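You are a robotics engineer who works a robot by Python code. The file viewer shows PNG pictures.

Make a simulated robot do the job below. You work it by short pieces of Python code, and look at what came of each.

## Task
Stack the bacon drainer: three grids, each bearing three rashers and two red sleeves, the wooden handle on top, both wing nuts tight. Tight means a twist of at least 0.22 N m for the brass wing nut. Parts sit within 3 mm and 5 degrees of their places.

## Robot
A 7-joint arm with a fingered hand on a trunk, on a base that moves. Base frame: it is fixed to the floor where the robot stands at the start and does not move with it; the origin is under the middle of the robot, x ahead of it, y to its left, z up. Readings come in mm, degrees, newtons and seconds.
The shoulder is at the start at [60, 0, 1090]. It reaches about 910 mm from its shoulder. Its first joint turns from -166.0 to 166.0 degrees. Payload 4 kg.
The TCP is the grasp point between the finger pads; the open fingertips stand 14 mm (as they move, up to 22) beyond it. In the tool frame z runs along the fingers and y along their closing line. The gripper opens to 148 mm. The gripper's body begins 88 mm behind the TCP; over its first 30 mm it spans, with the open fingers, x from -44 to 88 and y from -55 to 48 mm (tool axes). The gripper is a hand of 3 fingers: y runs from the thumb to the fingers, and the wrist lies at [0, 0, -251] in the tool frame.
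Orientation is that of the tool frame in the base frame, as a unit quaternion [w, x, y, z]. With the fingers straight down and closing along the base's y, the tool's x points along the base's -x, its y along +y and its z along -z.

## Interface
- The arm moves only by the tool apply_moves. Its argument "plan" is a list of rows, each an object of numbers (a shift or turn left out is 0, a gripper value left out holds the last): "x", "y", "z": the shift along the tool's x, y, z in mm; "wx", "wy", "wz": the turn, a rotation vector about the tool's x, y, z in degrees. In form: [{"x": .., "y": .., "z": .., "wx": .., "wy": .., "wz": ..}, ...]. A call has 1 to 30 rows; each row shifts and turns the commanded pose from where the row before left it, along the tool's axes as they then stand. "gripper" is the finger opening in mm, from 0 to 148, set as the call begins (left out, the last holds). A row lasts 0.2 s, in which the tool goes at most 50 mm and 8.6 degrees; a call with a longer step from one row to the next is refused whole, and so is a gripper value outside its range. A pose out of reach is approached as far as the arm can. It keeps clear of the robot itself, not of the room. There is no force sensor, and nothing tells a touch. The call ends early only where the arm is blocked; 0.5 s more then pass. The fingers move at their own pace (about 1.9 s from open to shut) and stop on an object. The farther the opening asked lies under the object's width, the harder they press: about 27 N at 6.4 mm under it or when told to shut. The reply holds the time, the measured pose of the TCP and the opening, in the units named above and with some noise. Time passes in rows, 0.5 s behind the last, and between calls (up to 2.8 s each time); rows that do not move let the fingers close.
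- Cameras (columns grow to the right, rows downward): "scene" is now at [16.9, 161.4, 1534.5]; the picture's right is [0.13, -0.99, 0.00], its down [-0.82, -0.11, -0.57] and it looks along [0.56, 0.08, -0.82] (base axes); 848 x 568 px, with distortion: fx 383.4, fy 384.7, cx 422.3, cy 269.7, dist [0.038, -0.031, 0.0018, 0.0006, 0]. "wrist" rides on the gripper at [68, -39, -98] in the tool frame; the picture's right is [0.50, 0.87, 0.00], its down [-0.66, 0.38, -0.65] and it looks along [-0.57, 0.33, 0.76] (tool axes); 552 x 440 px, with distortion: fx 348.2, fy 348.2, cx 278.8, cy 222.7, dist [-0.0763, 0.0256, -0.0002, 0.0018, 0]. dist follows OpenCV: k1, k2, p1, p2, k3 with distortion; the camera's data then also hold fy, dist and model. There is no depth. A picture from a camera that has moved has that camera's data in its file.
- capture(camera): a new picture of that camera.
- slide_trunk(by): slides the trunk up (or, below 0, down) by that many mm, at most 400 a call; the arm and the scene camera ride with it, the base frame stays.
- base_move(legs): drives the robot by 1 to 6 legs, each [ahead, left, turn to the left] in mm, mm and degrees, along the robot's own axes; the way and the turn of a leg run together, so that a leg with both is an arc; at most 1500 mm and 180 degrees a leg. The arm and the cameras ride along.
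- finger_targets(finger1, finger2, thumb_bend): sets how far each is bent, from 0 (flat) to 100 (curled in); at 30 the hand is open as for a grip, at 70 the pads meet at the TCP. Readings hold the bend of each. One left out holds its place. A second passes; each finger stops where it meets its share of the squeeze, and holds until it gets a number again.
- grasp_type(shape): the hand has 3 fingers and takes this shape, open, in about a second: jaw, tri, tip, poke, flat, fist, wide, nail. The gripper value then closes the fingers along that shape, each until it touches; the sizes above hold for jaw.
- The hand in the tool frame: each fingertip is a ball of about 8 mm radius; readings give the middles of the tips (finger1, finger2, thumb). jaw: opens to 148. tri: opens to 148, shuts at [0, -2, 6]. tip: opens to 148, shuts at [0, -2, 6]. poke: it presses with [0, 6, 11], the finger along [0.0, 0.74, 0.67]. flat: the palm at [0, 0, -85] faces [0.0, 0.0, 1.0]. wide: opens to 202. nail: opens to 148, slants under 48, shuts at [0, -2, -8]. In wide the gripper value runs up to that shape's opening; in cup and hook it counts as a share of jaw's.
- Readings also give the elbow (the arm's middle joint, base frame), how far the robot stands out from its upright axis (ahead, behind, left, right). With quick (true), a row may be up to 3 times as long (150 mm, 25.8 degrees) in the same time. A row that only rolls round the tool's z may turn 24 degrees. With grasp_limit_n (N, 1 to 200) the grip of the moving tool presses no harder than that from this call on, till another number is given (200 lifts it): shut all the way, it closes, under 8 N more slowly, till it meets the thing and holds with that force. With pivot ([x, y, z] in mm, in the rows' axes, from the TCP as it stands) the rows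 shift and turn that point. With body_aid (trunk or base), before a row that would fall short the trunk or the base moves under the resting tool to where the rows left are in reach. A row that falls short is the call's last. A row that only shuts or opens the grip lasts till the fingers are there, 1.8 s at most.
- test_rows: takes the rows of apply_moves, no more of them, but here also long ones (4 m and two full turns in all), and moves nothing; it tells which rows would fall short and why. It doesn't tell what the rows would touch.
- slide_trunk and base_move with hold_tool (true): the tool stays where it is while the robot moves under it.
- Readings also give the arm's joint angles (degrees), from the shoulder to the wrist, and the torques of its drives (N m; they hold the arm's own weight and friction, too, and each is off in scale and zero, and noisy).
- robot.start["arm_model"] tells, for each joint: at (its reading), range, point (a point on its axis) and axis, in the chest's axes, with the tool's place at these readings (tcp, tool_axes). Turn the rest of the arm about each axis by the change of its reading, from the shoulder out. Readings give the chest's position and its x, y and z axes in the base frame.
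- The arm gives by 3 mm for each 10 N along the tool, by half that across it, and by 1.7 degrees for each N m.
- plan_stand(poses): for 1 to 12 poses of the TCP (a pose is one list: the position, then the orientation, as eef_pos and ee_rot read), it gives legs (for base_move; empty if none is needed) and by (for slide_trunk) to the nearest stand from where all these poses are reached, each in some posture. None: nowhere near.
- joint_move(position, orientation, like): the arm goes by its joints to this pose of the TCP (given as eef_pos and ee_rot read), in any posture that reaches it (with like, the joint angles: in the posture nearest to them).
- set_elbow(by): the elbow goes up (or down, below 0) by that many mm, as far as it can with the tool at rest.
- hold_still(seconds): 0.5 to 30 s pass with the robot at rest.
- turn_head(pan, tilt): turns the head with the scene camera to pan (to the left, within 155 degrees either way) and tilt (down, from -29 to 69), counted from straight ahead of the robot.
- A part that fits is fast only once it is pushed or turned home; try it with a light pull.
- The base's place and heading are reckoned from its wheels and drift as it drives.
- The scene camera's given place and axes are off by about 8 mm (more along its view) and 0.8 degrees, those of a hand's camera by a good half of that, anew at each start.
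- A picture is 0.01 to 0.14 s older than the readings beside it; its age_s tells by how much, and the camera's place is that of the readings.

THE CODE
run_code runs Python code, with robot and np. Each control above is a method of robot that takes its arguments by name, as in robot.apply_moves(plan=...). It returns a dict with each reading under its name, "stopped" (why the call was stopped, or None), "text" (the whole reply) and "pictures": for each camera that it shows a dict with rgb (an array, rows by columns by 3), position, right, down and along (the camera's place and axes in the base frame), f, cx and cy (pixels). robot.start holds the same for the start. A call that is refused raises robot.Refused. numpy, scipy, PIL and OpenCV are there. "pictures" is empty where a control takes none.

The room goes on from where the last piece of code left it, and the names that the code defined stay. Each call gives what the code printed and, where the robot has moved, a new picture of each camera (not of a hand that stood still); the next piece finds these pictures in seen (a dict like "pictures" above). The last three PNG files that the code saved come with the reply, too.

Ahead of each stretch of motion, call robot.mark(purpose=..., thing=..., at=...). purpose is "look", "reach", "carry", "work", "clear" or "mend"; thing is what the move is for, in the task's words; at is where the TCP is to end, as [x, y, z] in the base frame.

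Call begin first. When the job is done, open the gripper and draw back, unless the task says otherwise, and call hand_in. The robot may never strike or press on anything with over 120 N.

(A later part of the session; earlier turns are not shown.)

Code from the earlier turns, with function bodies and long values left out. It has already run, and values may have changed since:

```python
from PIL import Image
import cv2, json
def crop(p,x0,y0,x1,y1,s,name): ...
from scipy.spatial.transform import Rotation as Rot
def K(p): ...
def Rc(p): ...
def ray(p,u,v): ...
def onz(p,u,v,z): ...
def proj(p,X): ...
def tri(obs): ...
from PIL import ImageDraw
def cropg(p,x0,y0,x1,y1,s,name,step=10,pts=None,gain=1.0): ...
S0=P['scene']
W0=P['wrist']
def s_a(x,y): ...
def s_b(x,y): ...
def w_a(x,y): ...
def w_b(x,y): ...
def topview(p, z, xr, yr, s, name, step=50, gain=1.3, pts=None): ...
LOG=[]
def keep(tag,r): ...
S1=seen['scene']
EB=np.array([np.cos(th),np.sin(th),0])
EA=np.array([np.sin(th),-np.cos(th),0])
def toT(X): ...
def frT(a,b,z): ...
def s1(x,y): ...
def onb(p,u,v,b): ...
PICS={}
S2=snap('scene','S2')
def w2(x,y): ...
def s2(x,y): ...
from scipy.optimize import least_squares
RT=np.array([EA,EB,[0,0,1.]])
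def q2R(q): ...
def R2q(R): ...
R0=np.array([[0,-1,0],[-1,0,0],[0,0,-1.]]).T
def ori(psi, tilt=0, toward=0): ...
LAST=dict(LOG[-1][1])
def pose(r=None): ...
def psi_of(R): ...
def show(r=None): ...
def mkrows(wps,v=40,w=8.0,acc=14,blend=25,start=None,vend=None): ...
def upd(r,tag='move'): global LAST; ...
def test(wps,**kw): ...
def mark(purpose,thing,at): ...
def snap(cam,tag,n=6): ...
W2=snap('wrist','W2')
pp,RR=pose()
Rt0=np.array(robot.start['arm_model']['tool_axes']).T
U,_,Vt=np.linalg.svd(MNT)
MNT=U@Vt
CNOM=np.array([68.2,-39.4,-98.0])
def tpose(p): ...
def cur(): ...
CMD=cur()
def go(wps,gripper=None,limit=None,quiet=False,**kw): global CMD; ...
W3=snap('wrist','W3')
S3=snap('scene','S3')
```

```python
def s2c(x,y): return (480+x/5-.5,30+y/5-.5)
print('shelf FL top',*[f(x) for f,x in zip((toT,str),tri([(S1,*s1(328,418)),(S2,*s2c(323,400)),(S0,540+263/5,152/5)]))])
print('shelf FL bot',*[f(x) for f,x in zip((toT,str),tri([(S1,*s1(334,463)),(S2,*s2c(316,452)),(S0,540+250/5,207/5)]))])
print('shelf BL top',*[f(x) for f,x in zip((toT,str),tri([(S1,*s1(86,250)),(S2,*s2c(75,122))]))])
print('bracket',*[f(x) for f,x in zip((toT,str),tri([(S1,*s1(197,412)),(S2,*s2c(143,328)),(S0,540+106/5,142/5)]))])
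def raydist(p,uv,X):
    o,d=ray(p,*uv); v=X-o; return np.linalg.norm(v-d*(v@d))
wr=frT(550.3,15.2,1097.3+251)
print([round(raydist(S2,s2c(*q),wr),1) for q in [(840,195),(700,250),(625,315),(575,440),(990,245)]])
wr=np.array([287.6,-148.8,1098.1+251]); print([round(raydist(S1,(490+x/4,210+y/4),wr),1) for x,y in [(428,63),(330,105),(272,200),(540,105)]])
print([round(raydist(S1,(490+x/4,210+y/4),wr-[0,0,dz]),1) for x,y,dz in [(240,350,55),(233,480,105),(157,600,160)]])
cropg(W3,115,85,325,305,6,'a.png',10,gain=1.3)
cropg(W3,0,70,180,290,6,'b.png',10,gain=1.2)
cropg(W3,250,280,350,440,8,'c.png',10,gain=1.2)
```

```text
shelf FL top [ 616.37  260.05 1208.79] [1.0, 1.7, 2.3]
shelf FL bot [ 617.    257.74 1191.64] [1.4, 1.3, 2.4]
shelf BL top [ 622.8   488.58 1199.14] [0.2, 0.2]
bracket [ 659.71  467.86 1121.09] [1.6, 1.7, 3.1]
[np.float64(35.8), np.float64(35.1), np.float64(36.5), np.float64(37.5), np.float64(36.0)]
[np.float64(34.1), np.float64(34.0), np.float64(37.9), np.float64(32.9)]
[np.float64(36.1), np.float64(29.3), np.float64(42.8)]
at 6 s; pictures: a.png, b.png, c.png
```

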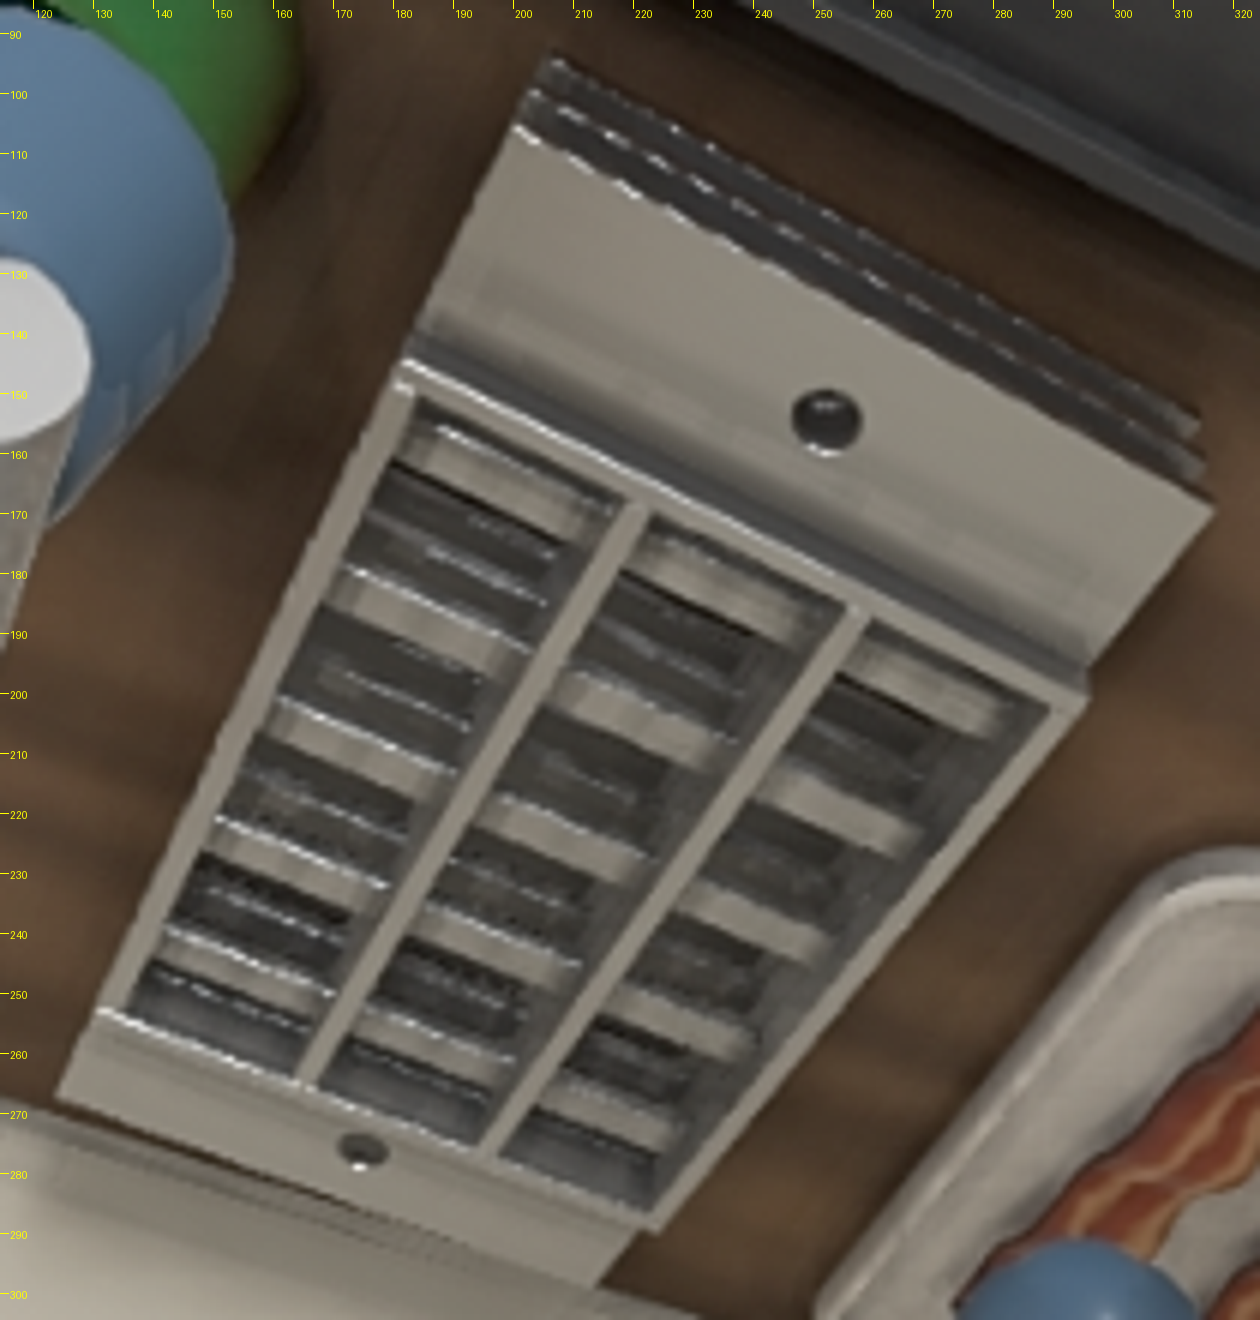

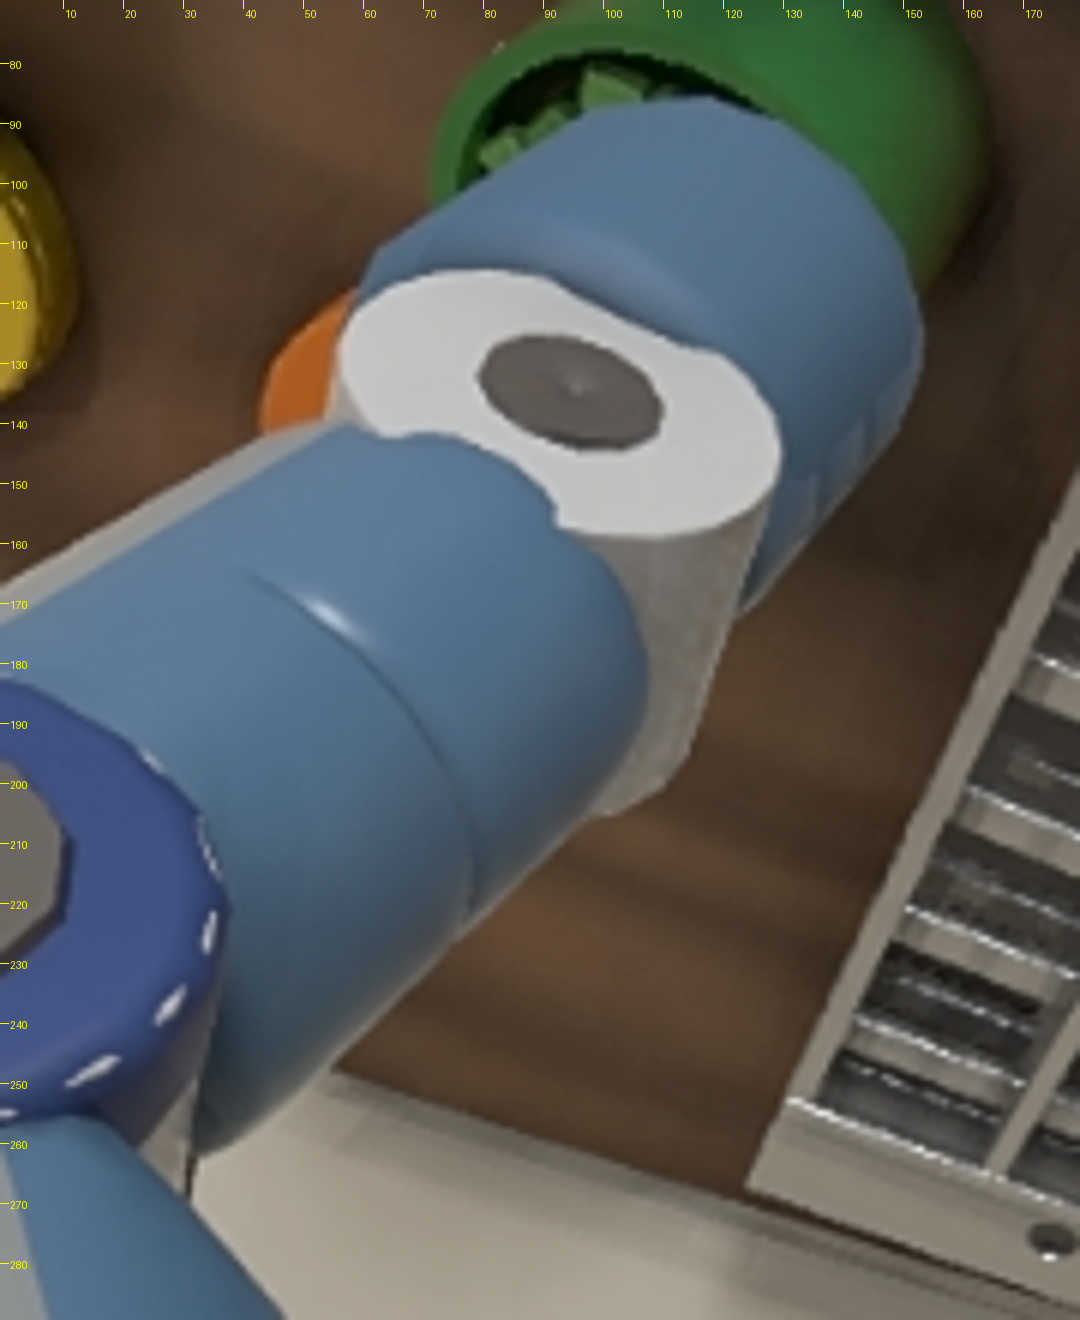

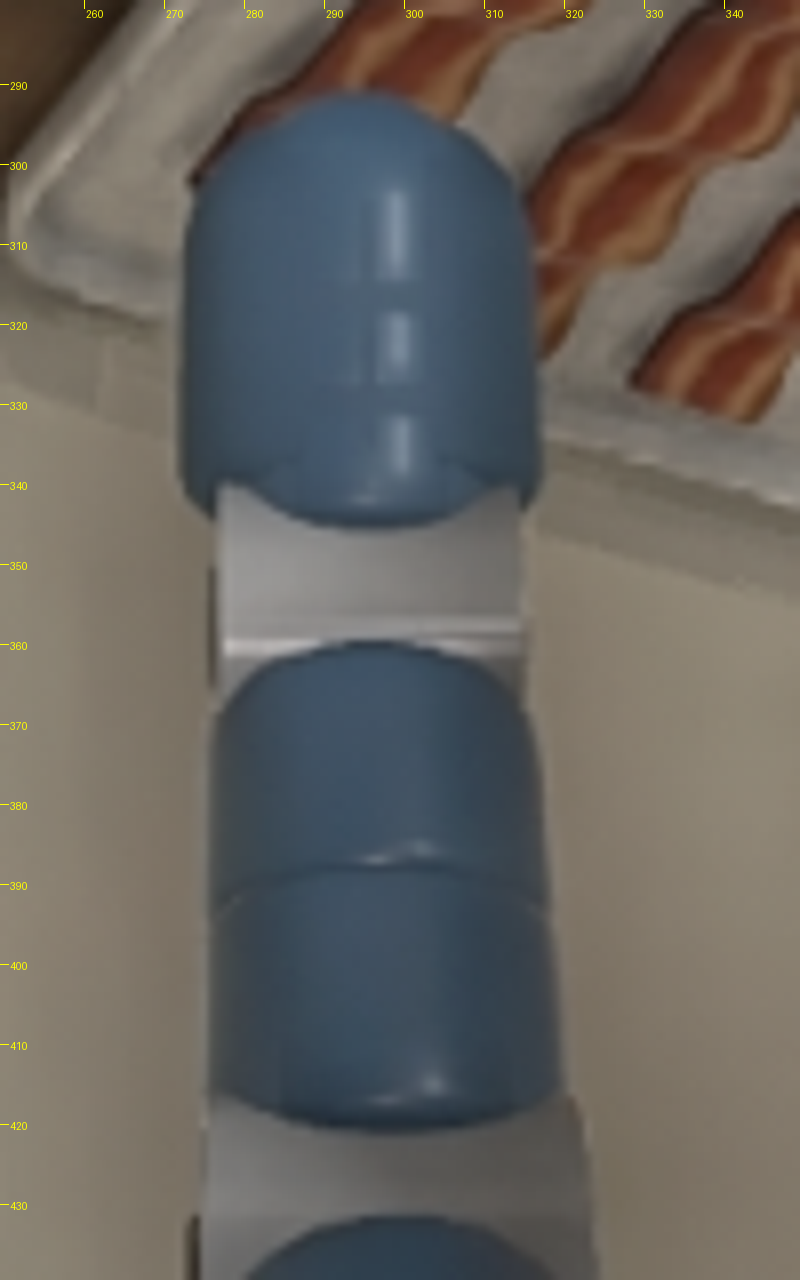

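```python
CAL={'dt':np.array([-3.85,-6.67,0.]),'dr':np.zeros(3)}
def cal(p,c=None):
    # wrist picture -> camera in the table frame, with the mount correction
    c=c or CAL; t,R=p.get('tp') or tpose(p)
    Rcm=R@MNT@Rot.from_rotvec(np.radians(c['dr'])).as_matrix()
    q=dict(p); q['position']=t+R@(CNOM+c['dt']); q['right'],q['down'],q['along']=Rcm.T; return q
def toolcam(p,c=None):
    q=dict(p); q['tp']=(np.zeros(3),np.eye(3)); return cal(q,c)
def w3(x,y): return (115+x/6-.5,85+y/6-.5)
pr23={'holeN':(w2(835,461),w3(827,422)),'holeF':(w2(430,1083),w3(363,1151)),'flNL':(w2(1210,541),w3(1216,511)),'flNR':(w2(527,226),w3(514,130)),
'flFL':(w2(678,1218),w3(596,1290)),'flFR':(w2(118,1027),w3(54,1097)),'wallNL':(w2(1103,709),w3(1090,700)),'wallNR':(w2(433,418),w3(402,360)),
'wallFL':(w2(726,1174),w3(656,1235)),'wallFR':(w2(168,965),w3(93,1020))}
for k,(a,b) in pr23.items(): print(k,*tri([(cal(W2),*a),(cal(W3),*b)]))
def bluemask(p):
    a=p['rgb'].astype(np.float32); return (a[...,2]-a[...,0])/(a.sum(-1)+30)
for n,p in (('a',W2),('b',W3)):
    m=bluemask(p); Image.fromarray(np.clip(m*800+80,0,255).astype(np.uint8)).resize((1104,880)).save(n+'.png')
cropg(W3,420,60,552,220,8,'c.png',10,gain=1.2)
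```

```text
holeN [542.71 216.88 895.83] [0.0, 0.0]
holeF [551.8  395.38 893.05] [0.0, 0.0]
flNL [489.67 203.24 896.92] [0.0, 0.0]
flNR [594.31 198.19 896.27] [0.1, 0.1]
flFL [497.46 417.63 889.96] [0.0, 0.0]
flFR [605.82 408.99 892.75] [0.3, 0.3]
wallNL [491.37 234.94 904.63] [0.3, 0.3]
wallNR [595.98 230.17 903.77] [0.3, 0.3]
wallFL [499.13 378.15 904.15] [0.0, 0.0]
wallFR [602.56 374.24 901.5 ] [1.3, 1.3]
at 6 s; pictures: a.png, b.png, c.png
```

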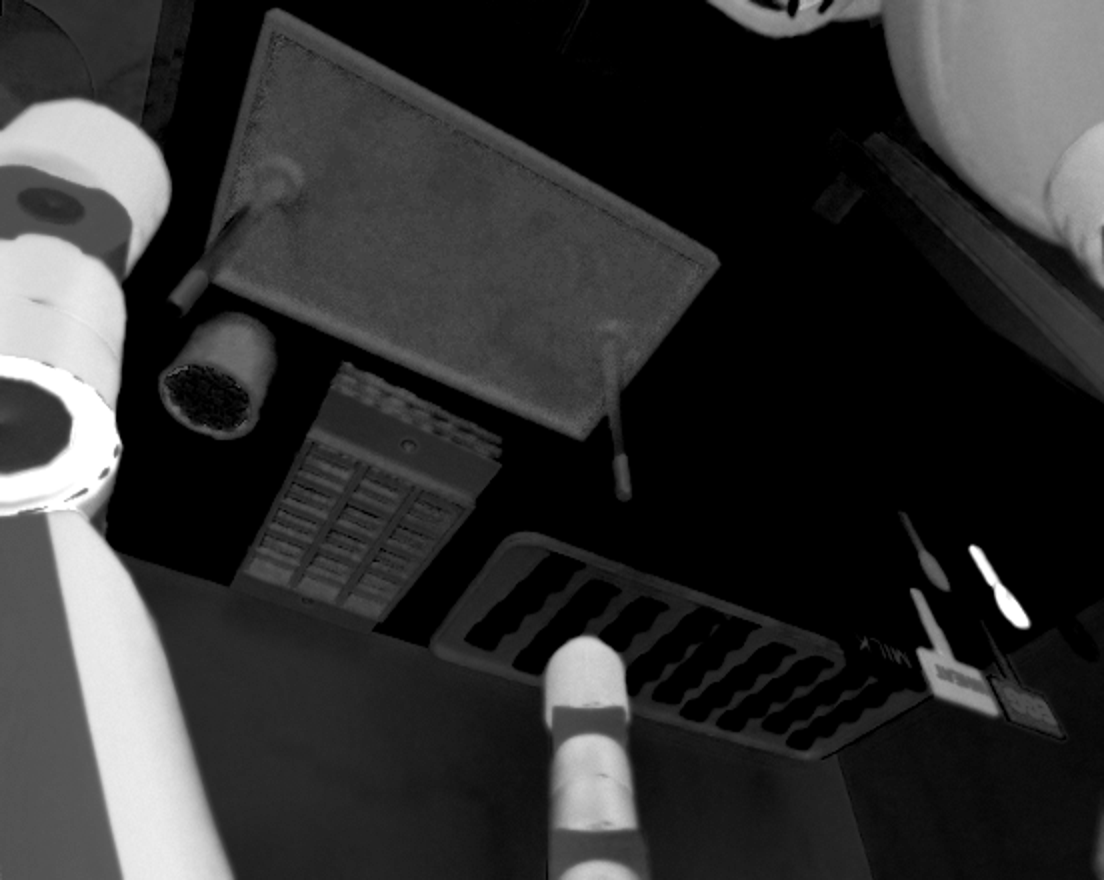

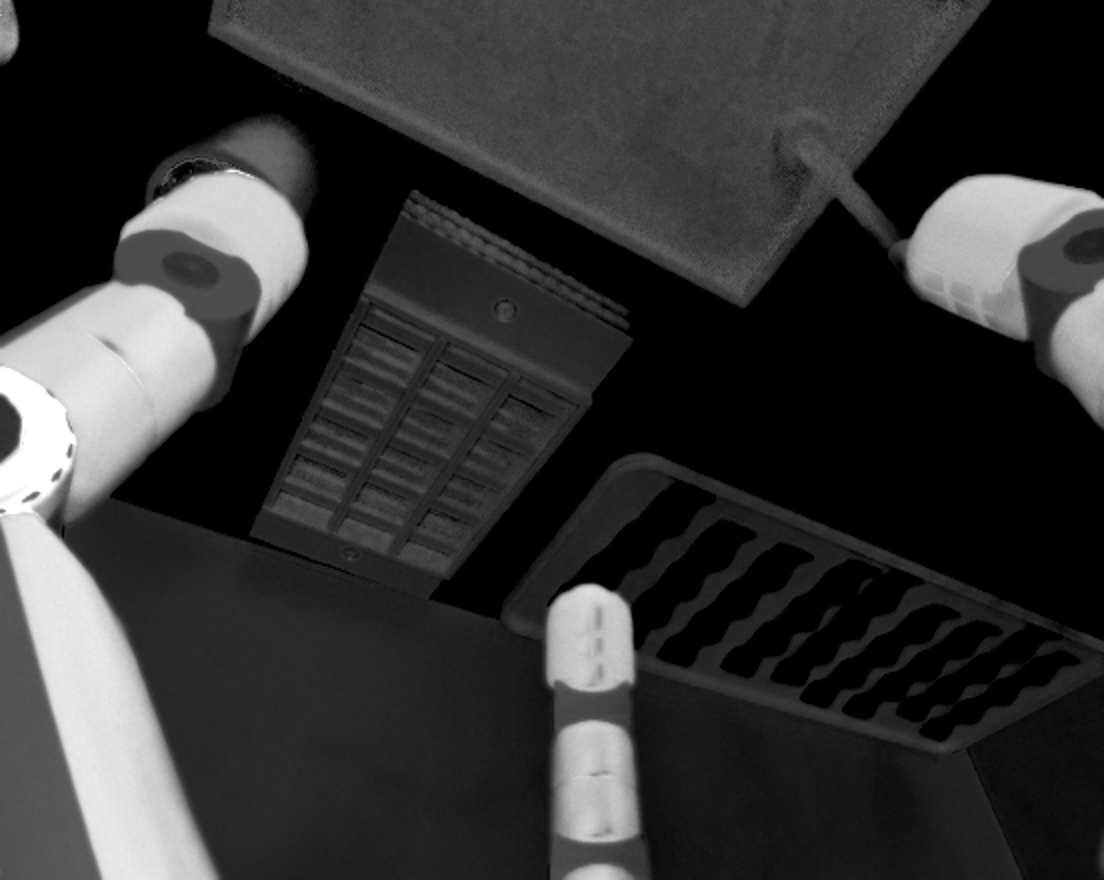

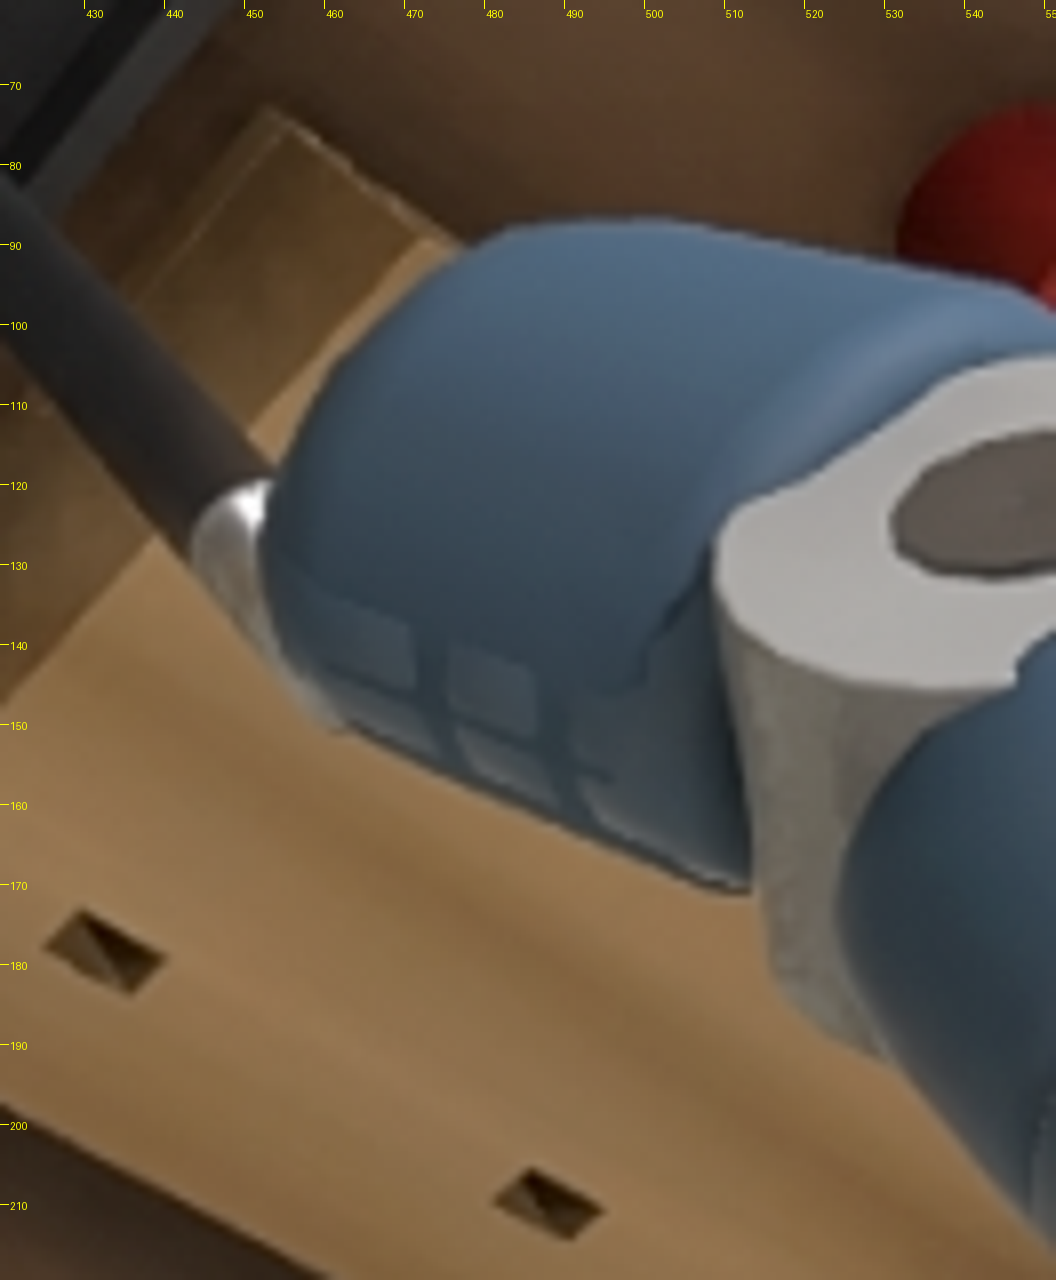

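```python
r=go([((540,290,985),ori(2.9)),((537.5,306,950),ori(2.9))],gripper=68)
W4=snap('wrist','W4')
cropg(W4,0,0,552,440,2,'a.png',20,gain=1.2)
```

```text
t 7.9 T [538.07 307.39 952.  ] psi 2.90 zax [0.0033, -0.0046, -1.0] gap 67.5 stop None
   q [10.7, 38.4, -5.6, 81.5, 3.8, 60.5, -104.5] tq [0.56, -19.48, -0.04, -6.63, 0.01, -0.05, -0.07] elbow [ 454.08   18.45 1331.8 ] tips [[36.3, 20.7, 6.6], [-36.2, 20.5, 6.3], [0.0, -41.5, 5.1]]
   rows 7 camTCP [538.   305.61 950.27] err [ 0.5  -0.39  0.27] rot err [-0.22 -0.1   0.01]
at 8 s; pictures: scene, wrist, a.png
```

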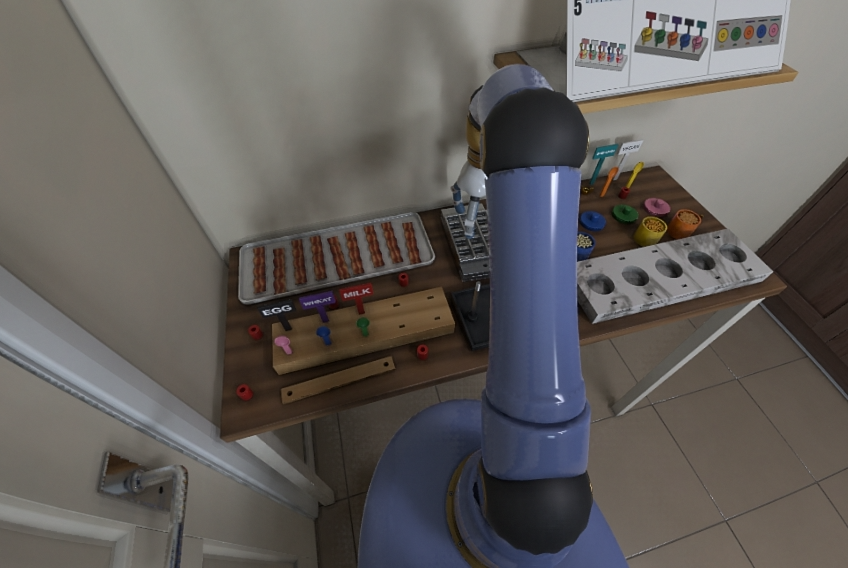

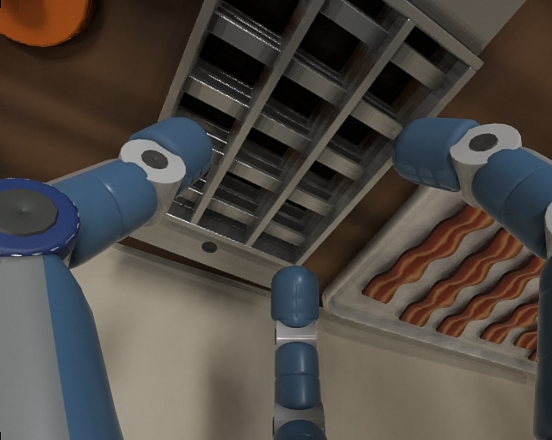

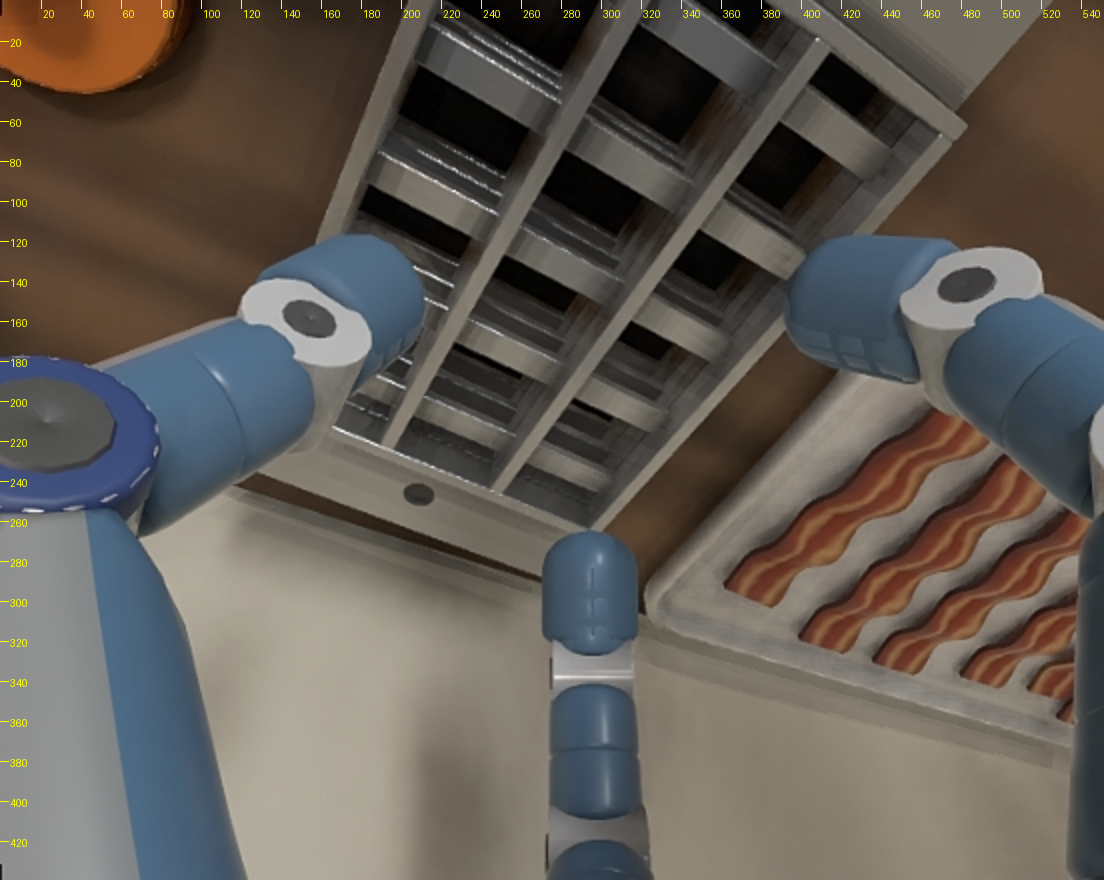

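```python
from scipy.ndimage import map_coordinates, gaussian_filter
def fproj(p,X):
    c=(np.atleast_2d(X)-p['position'])@Rc(p); x=c[:,0]/c[:,2];y=c[:,1]/c[:,2];r2=x*x+y*y
    k1,k2,p1,p2,k3=p['dist'];f=1+k1*r2+k2*r2*r2
    return np.stack([(x*f+2*p1*x*y+p2*(r2+2*x*x))*p['f']+p['cx'],(y*f+p1*(r2+2*y*y)+2*p2*x*y)*p['fy']+p['cy']],1)
for k in('W2','W3','W4'): PICS[k]['tp']=tpose(PICS[k])
def w4(x,y): return (x/2-.5,y/2-.5)
# local grid coords: (u along +b, w along +a, z)
def gridpts(g):
    L,Wd,hw,Lw,t,d,H=g
    return {'holeN':(-H,0,0),'holeF':(H,0,0),'flNL':(-L,-Wd,0),'flNR':(-L,Wd,0),'flFL':(L,-Wd,0),'flFR':(L,Wd,0),
    'wallNL':(-Lw,-Wd,hw),'wallNR':(-Lw,Wd,hw),'wallFL':(Lw,-Wd,hw),'wallFR':(Lw,Wd,hw),'baseNL':(-Lw,-Wd,0),
    'inNL':(-Lw+t,-Wd+t,hw),'dLN':(-Lw+t,-d-t,hw),'dLF':(Lw-t,-d-t/2,hw),'dRF':(Lw-t,d+t/2,hw),'dLNc':(-Lw+t,-d-t/2,hw),'dRNc':(-Lw+t,d+t/2,hw)}
def g2T(P_,gp):
    P_=np.atleast_2d(np.array(P_,float)); y=np.radians(gp[3]); eu=np.array([np.sin(y),np.cos(y),0]); ew=np.array([np.cos(y),-np.sin(y),0])
    return np.array(gp[:3])+P_[:,:1]*eu+P_[:,1:2]*ew+P_[:,2:3]*np.array([0,0,1.])
obs=[('W2',k,a) for k,(a,b) in pr23.items()]+[('W3',k,b) for k,(a,b) in pr23.items()]
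obs+=[('W3','baseNL',w3(1087,667)),('W3','inNL',w3(1050,706)),('W3','dLN',w3(874,618)),('W3','dLF',w3(487,1152)),('W3','dRF',w3(305,1082)),('W3','dLNc',w3(862,611)),('W3','dRNc',w3(641,504)),
('W4','holeF',w4(419,494)),('W4','wallNL',w4(968,126)),('W4','baseNL',w4(957,108)),('W4','inNL',w4(941,135)),('W4','dLN',w4(830,46)),('W4','dLF',w4(497,489)),('W4','dRF',w4(390,447)),('W4','flFR',w4(233,484))]
def res(x):
    gp=x[:4];g=x[4:11];c={'dt':CAL['dt'],'dr':x[11:14]};G=gridpts(g);out=[]
    cams={}
    for i,k in enumerate(('W2','W3','W4')):
        q=cal(PICS[k],c); q['position']=q['position']+x[14+3*i:17+3*i]; cams[k]=q
    for v,k,uv in obs: out+=list((fproj(cams[v],g2T(G[k],gp))[0]-uv)/0.5)
    return np.r_[out,x[11:14]/0.5,x[14:23]/0.5]
x0=np.r_[547,304,896,2.9,103,52,9,69,4,14.7,87,np.zeros(12)]
sol=least_squares(res,x0,loss='soft_l1'); x=sol.x
print('pose',x[:4],'dims',x[4:11],'dr',x[11:14],'dp',x[14:],'rms',np.sqrt(np.mean((sol.fun[:-12]*.5)**2)))
print(np.sqrt(np.diag(np.linalg.inv(sol.jac.T@sol.jac))))
for o,e in zip(obs,sol.fun[:-12].reshape(-1,2)*.5):
    if np.abs(e).max()>0.8: print(o[:2],e)
```

```text
pose [545.23 304.78 896.93   2.91] dims [103.45  52.7    7.09  71.19   3.99  14.62  87.47] dr [-0.23  0.21  0.05] dp [ 0.2  -0.07  0.11 -0.58  0.32  0.08  0.21 -0.22 -0.2 ] rms 1.3353471206022647
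[0.91 0.96 1.1  0.22 0.48 0.23 0.34 0.37 0.18 0.28 0.48 0.16 0.15 0.24 0.52 0.48 0.48 0.41 0.44 0.42 0.54 0.54 0.52]
('W2', 'wallFR') [-1.82  0.02]
('W3', 'wallFL') [ 0.74 -0.85]
('W4', 'baseNL') [-1.66  3.63]
('W4', 'inNL') [-0.22 -1.45]
('W4', 'dLN') [0.81 0.17]
('W4', 'dRF') [-1.01 -0.27]
('W4', 'flFR') [ 1.6  -9.57]
at 8 s; pictures: none, as the robot has not moved
```

```python
def gray(p):
    if 'g' not in p:
        a=p['rgb'].astype(np.float32); p['g']=gaussian_filter(a,(0.6,0.6,0))
        m=bluemask(p)>0.09; m=cv2.morphologyEx(m.astype(np.uint8),cv2.MORPH_OPEN,np.ones((7,7),np.uint8))
        m=cv2.morphologyEx(m,cv2.MORPH_CLOSE,np.ones((35,35),np.uint8)); p['fm']=cv2.dilate(m,np.ones((9,9),np.uint8))>0
    return p['g']
def edgesearch(p,uv,nrm,rng=3,sign=0,minc=3,usemask=True,chan=None):
    g=gray(p); g=g.mean(-1) if chan is None else g@np.array(chan,np.float32)
    s=np.arange(-rng-1,rng+1.01,0.25); tan=np.stack([-nrm[:,1],nrm[:,0]],1); prof=0
    for o in(-1,0,1):
        Q=uv[:,None,:]+s[None,:,None]*nrm[:,None,:]+o*tan[:,None,:]
        prof=prof+map_coordinates(g,[Q[...,1],Q[...,0]],order=3,mode='nearest',prefilter=False)/3
    d=(prof[:,4:]-prof[:,:-4]); sc=s[2:-2]
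    sign=np.broadcast_to(sign,(len(uv),))[:,None]
    m=np.where(sign==0,np.abs(d),d*sign); i=m[:,2:-2].argmax(1)+2; n=np.arange(len(uv))
    a,b,c=m[n,i-1],m[n,i],m[n,i+1]; off=sc[i]+0.25*np.clip(0.5*(a-c)/np.minimum(a-2*b+c,-1e-6),-1,1)
    ok=(b>minc)&(i>2)&(i<m.shape[1]-3)&(uv[:,0]>3)&(uv[:,0]<g.shape[1]-4)&(uv[:,1]>3)&(uv[:,1]<g.shape[0]-4)
    if usemask:
        ui=np.clip(uv.round().astype(int),0,[g.shape[1]-1,g.shape[0]-1]); ok&=~p['fm'][ui[:,1],ui[:,0]]
    return uv+off[:,None]*nrm,ok
def seg(A,B,n,inward):
    t=(np.arange(n)+.5)/n; A=np.array(A,float);B=np.array(B,float); P_=A+t[:,None]*(B-A)
    return np.hstack([P_,np.tile((B-A)/np.linalg.norm(B-A),(n,1)),np.tile(inward,(n,1))])
def circ(c,r,n,sgn=1):
    a=np.arange(n)/n*2*np.pi; e=np.stack([np.cos(a),np.sin(a),0*a],1)
    return np.hstack([np.array(c)+r*e,np.stack([-e[:,1],e[:,0],0*a],1),sgn*e])
def gridedges(g,slats=False):
    L,Wd,hw,Lw,t,d,H,rh=g[:8]; E=[]
    for s in(-1,1):
        E.append(seg((s*L,-Wd+2,0),(s*L,Wd-2,0),16,(-s,0,0)))
        for w in(-1,1):
            E.append(seg((s*(Lw+8),w*Wd,0),(s*(L-2),w*Wd,0),6,(0,-w,0)))
        E.append(seg((-Lw+2,s*Wd,hw),(Lw-2,s*Wd,hw),24,(0,-s,0)))
        E.append(seg((-Lw+6,s*(Wd-t),hw),(Lw-6,s*(Wd-t),hw),24,(0,s,0)))
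        E.append(seg((-Lw+6,s*(d+t),hw),(Lw-6,s*(d+t),hw),24,(0,-s,0)))
        E.append(seg((-Lw+6,s*d,hw),(Lw-6,s*d,hw),24,(0,s,0)))
        E.append(seg((s*Lw,-Wd+2,hw),(s*Lw,Wd-2,hw),14,(-s,0,0)))
        for c in(-1,0,1): E.append(seg((s*(Lw-t),c*(2*d+t)-d+3,hw),(s*(Lw-t),c*(2*d+t)+d-3,hw),4,(s,0,0)))
        E.append(circ((s*H,0,0),rh,16))
    return np.vstack(E)
def edgeobs(p,cam,X,Tn,In,rng,signed=True,**kw):
    uv=fproj(cam,X); tg=fproj(cam,X+0.2*Tn)-uv; tg/=np.linalg.norm(tg,axis=1)[:,None]; n=np.stack([-tg[:,1],tg[:,0]],1)
    n*=np.sign(((fproj(cam,X+0.2*In)-uv)*n).sum(1))[:,None]
    q,ok=edgesearch(p,uv,n,rng,1 if signed else 0,**kw)
    c=(X-cam['position'])@Rc(cam); ok&=(c[:,2]>20)&(np.hypot(c[:,0],c[:,1])<1.2*c[:,2])
    return q,n,ok
def gE2T(E,gp): return g2T(E[:,:3],gp),g2T(E[:,3:6],gp)-gp[:3],g2T(E[:,6:9],gp)-gp[:3]
def overlay(p,pts,name,box=None,s=2,pts2=None,gain=1.2):
    box=box or (0,0,p['rgb'].shape[1],p['rgb'].shape[0]); cropg(p,*box,s,name,20,gain=gain); im=Image.open(name); d=ImageDraw.Draw(im)
    for col,ps in(((0,255,0),pts),((255,0,255),pts2)):
        if ps is None: continue
        for u,v in ps:
            X=(u-box[0]+.5)*s;Y=(v-box[1]+.5)*s
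            if abs(X)<1e4 and abs(Y)<1e4: d.ellipse([X-1,Y-1,X+1,Y+1],fill=col)
    im.save(name)
views=('W2','W3','W4'); x=np.r_[x[:11],4.0,x[11:]]
def camsof(x):
    out=[]
    for i,k in enumerate(views):
        q=cal(PICS[k],{'dt':CAL['dt'],'dr':x[12:15]}); q['position']=q['position']+x[15+3*i:18+3*i]; out.append(q)
    return out
for rng in(2.5,2,1.5):
    X,Tn,In=gE2T(gridedges(x[4:12]),x[:4]); O_=[edgeobs(PICS[k],c,X,Tn,In,rng) for k,c in zip(views,camsof(x))]
    def res(x):
        X=g2T(gridedges(x[4:12])[:,:3],x[:4])
        return np.r_[np.concatenate([(((fproj(c,X)-q)*n).sum(1))[ok] for c,(q,n,ok) in zip(camsof(x),O_)])/0.5,x[12:15]/0.5,x[15:]/0.5]
    sol=least_squares(res,x,loss='soft_l1'); x=sol.x
    print('pose',x[:4],'dims',x[4:12],'dr',x[12:15],'dp',x[15:],'med',np.median(np.abs(sol.fun))*.5,len(sol.fun))
X=g2T(gridedges(x[4:12])[:,:3],x[:4]); cs=camsof(x)
overlay(W4,fproj(cs[2],X),'a.png',(110,0,500,300),4); overlay(W3,fproj(cs[1],X),'b.png',(115,85,325,305),6)
XG=x.copy()
```

```text
pose [545.25 304.97 894.62   2.87] dims [103.94  53.1    7.67  71.8    3.99  15.04  87.93   4.58] dr [-0.    0.22 -0.1 ] dp [ 0.2  -0.02  0.21 -0.8   0.38  0.16  0.28 -0.34 -0.48] med 0.1234520036114745 884
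pose [545.24 305.05 894.72   2.87] dims [103.96  53.09   7.69  71.84   3.99  15.04  87.94   4.6 ] dr [-0.02  0.22 -0.1 ] dp [ 0.2  -0.03  0.17 -0.8   0.38  0.17  0.27 -0.32 -0.43] med 0.12759025706041174 888
pose [545.25 305.04 894.79   2.87] dims [103.96  53.08   7.68  71.84   3.98  15.03  87.94   4.6 ] dr [-0.03  0.21 -0.1 ] dp [ 0.2  -0.03  0.15 -0.8   0.36  0.18  0.27 -0.31 -0.41] med 0.12505599548319415 885
at 8 s; pictures: a.png, b.png
```

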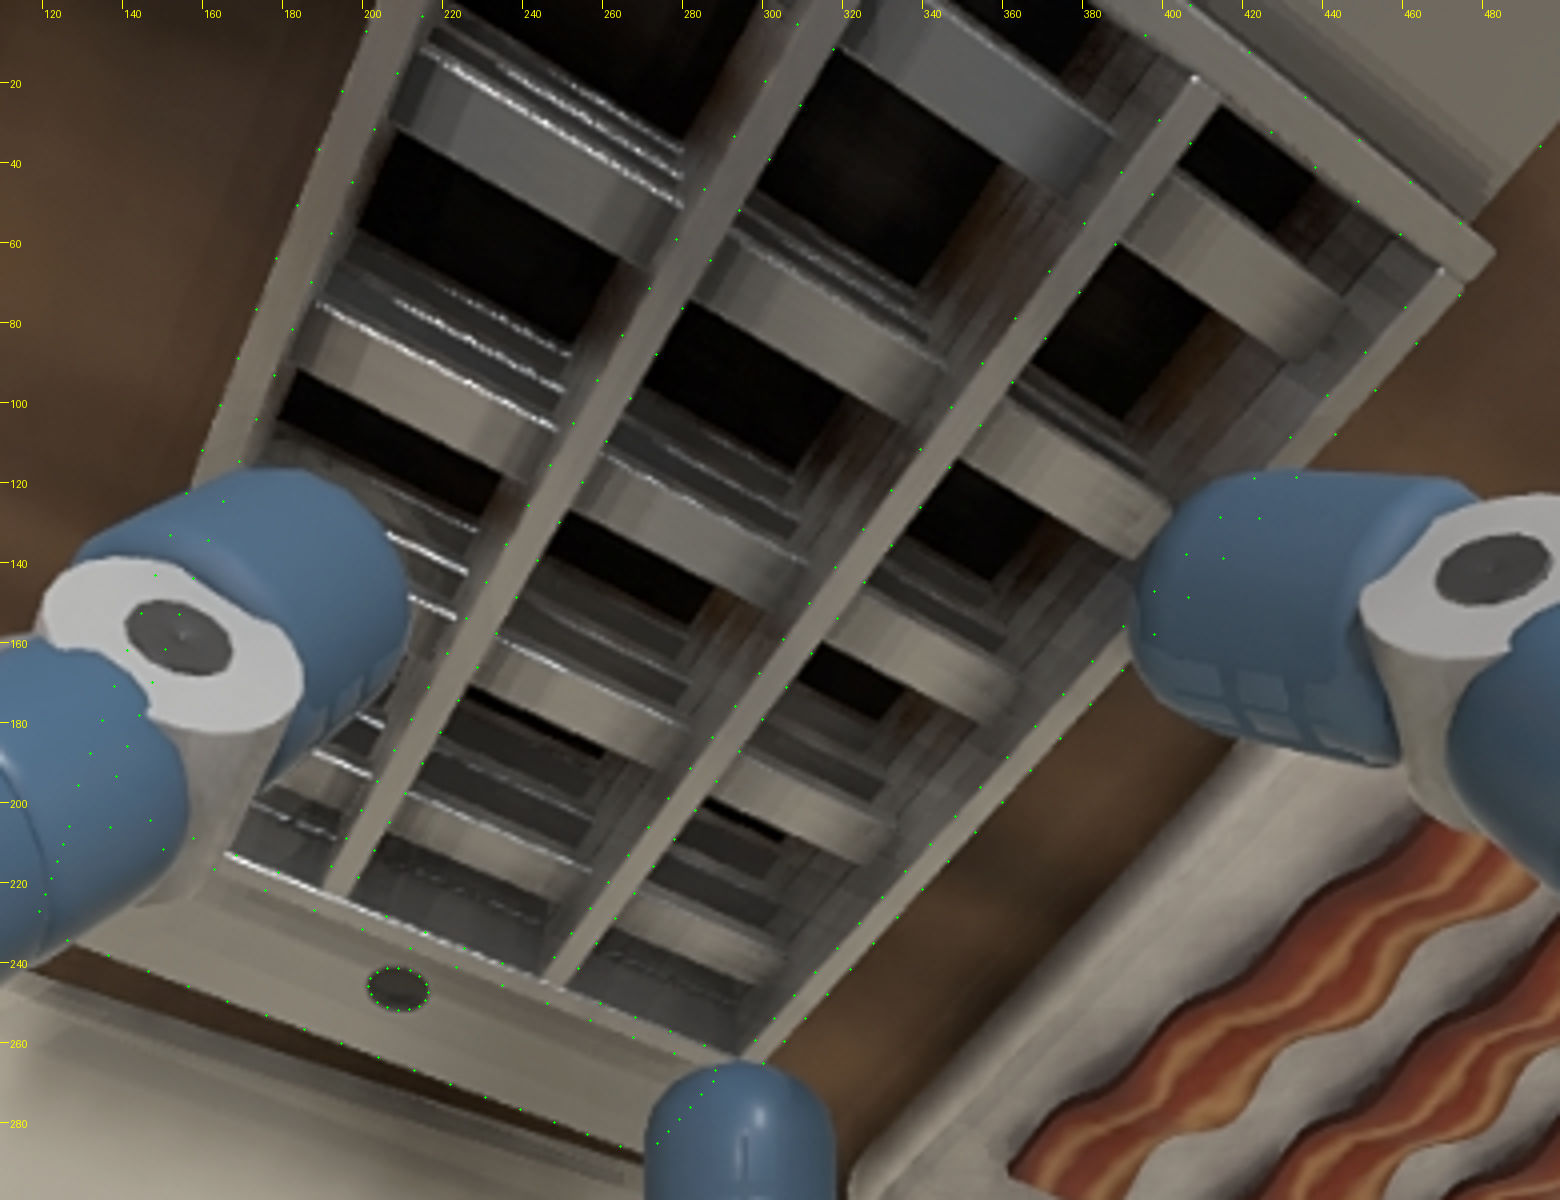

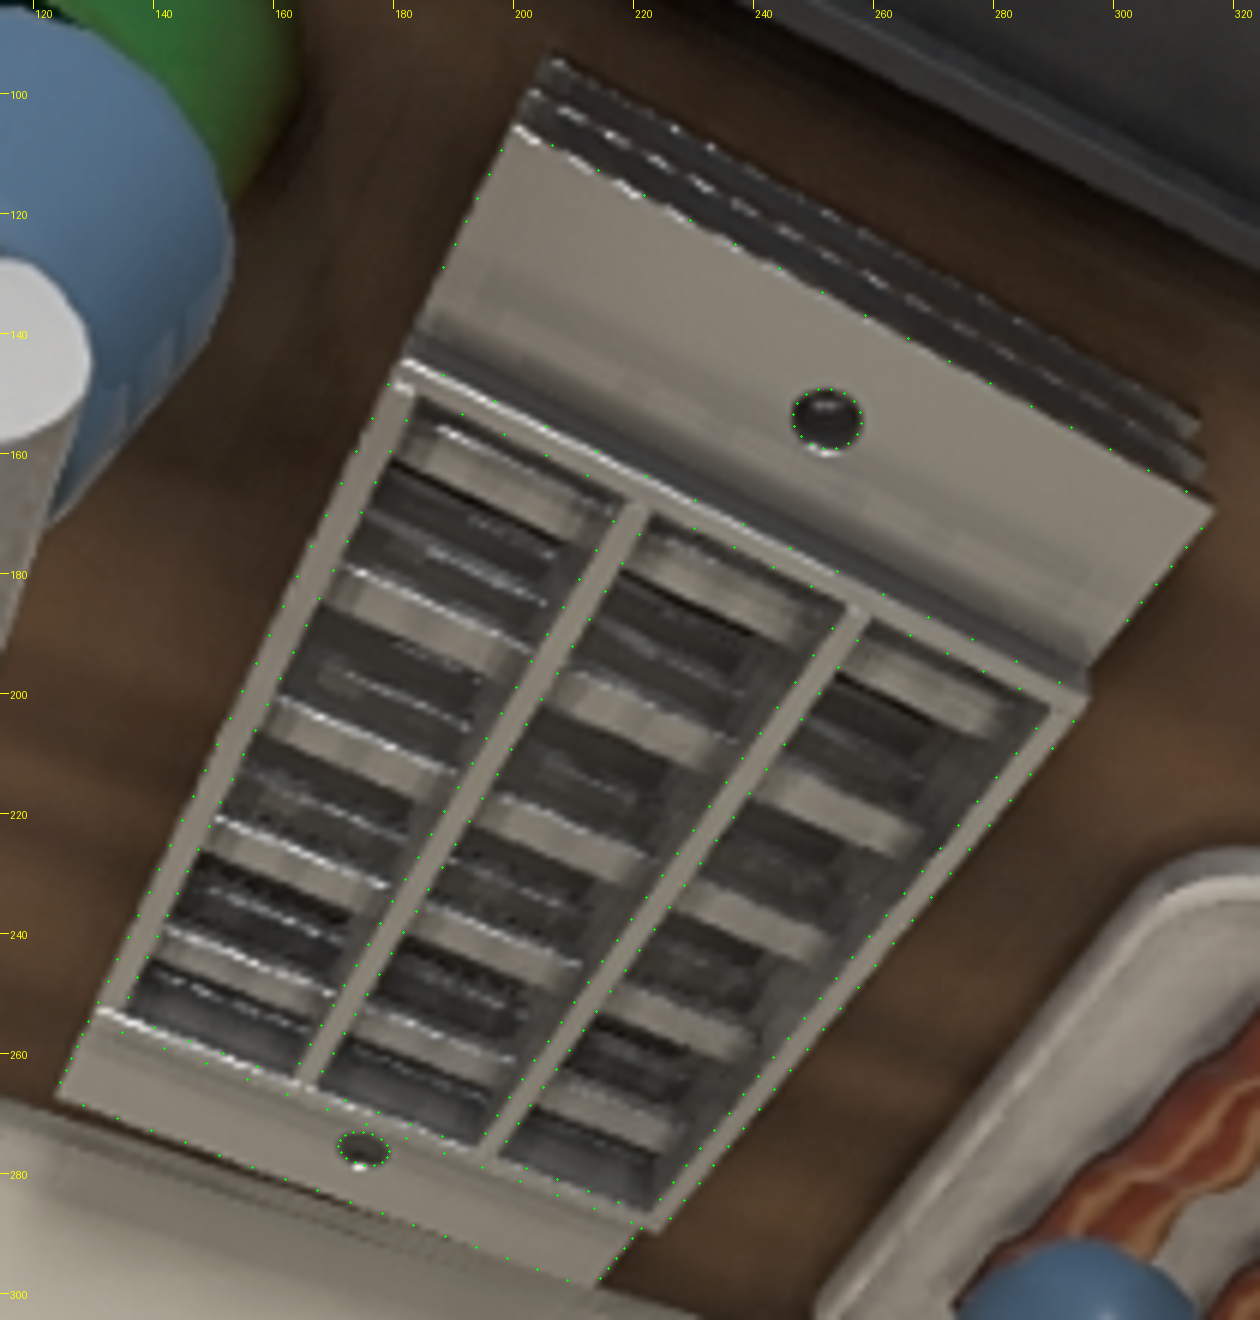

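```python
CAL['dr']=XG[12:15].copy()
FAZ=np.radians([30,150,-90])
def tipmodel(r,i,alpha,sh,zc=6.0):
    er=np.array([np.cos(FAZ[i]),np.sin(FAZ[i]),0]);et=np.array([-er[1],er[0],0]);ez=np.array([0,0,1.])
    a=np.radians(alpha); ax=np.cos(a)*ez-np.sin(a)*er; en=np.cos(a)*er+np.sin(a)*ez   # alpha>0: leaning inward
    return r*er+zc*ez,np.array([en/sh[0],et/sh[1],ax/sh[2]])
def tipdist(o,D,c,M,back=1.2):
    oo=M@(o-c);dd=D@M.T;dd/=np.linalg.norm(dd,axis=1)[:,None]; best=None
    for s in np.linspace(-back,0,13):
        v=np.array([0,0,s])-oo; d=np.linalg.norm(v-(dd@v)[:,None]*dd,axis=1); best=d if best is None else np.minimum(best,d)
    return best
def rays(cam,uv):
    x=cv2.undistortPointsIter(np.array(uv,float).reshape(-1,1,2),K(cam),np.array(cam['dist'],float),None,None,(3,50,1e-9))[:,0]
    d=np.c_[x,np.ones(len(x))]@Rc(cam).T; return d/np.linalg.norm(d,axis=1)[:,None]
def tipcontour(p,cuv,angs,rmin=10,rmax=50):
    a=gaussian_filter(p['rgb'].astype(np.float32),(0.5,0.5,0)); m=(a[...,2]-a[...,0]); out=[]
    for t in np.radians(angs):
        s=np.arange(rmin,rmax,0.25); pr=map_coordinates(m,[cuv[1]+s*np.sin(t),cuv[0]+s*np.cos(t)],order=1,mode='nearest')
        d=pr[:-4]-pr[4:]; d=gaussian_filter(d,1.5); i=d.argmax(); out.append([cuv[0]+s[i+2]*np.cos(t),cuv[1]+s[i+2]*np.sin(t)])
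    return np.array(out)
TO=[('W2',1,82.2,(292,338),range(170,371,10),30),('W2',2,81.8,(45,90),range(235,400,10),50),
('W3',1,60,(294,312),range(170,371,10),30),('W3',2,60.5,(122,118),range(215,420,10),48),('W3',0,61,(487,120),list(range(105,165,10))+list(range(185,300,10)),48),
('W4',1,41.7,(295,288),range(170,371,10),32),('W4',2,41.5,(183,145),range(215,420,10),45),('W4',0,41.8,(425,150),range(100,290,10),45)]
TC=[(k,i,r,tipcontour(PICS[k],c,np.array(list(an),float),12,rm)) for k,i,r,c,an,rm in TO]
def rest(x,TC=TC):
    out=[]
    for k,i,r,uv in TC:
        cam=toolcam(PICS[k],{'dt':x[:3],'dr':CAL['dr']+x[9:12]}); al=x[6+['W2','W3','W4'].index(k)]
        c,M=tipmodel(r,i,al,x[3:6]); out.append((tipdist(cam['position'],rays(cam,uv),c,M)-1)*9/0.3)
    return np.r_[np.concatenate(out),x[9:12]/0.1]
sol=least_squares(rest,np.r_[CAL['dt'],8,10,8,0,0,0,0,0,0],loss='soft_l1'); print(sol.x,np.median(np.abs(sol.fun))*.3); print(np.sqrt(np.diag(np.linalg.inv(sol.jac.T@sol.jac))))
XT=sol.x
def tipoutline(cam,c,M,back=1.2):
    u=np.random.default_rng(0).normal(size=(4000,3));u/=np.linalg.norm(u,axis=1)[:,None]; u=np.vstack([u,u-[0,0,back]])
    q=fproj(cam,c+u@np.linalg.inv(M).T); return cv2.convexHull(q.astype(np.float32))[:,0]
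for nm,k in(('a.png','W4'),('b.png','W3')):
    cam=toolcam(PICS[k],{'dt':XT[:3],'dr':CAL['dr']+XT[9:12]}); al=XT[6+['W2','W3','W4'].index(k)]
    overlay(PICS[k],np.vstack([tipoutline(cam,*tipmodel(r,i,al,XT[3:6])) for kk,i,r,uv in TC if kk==k]),nm,(40,60,552,380),3,np.vstack([uv for kk,i,r,uv in TC if kk==k]))
```

```text
[ -9.2   -2.79  11.94   9.76   9.69   7.86 -20.42  15.    35.64  -0.15  -0.09   0.04] 0.17324750282569057
[0.22 0.27 0.32 0.12 0.08 0.23 3.16 3.41 4.17 0.09 0.12 0.06]
at 8 s; pictures: a.png, b.png
```

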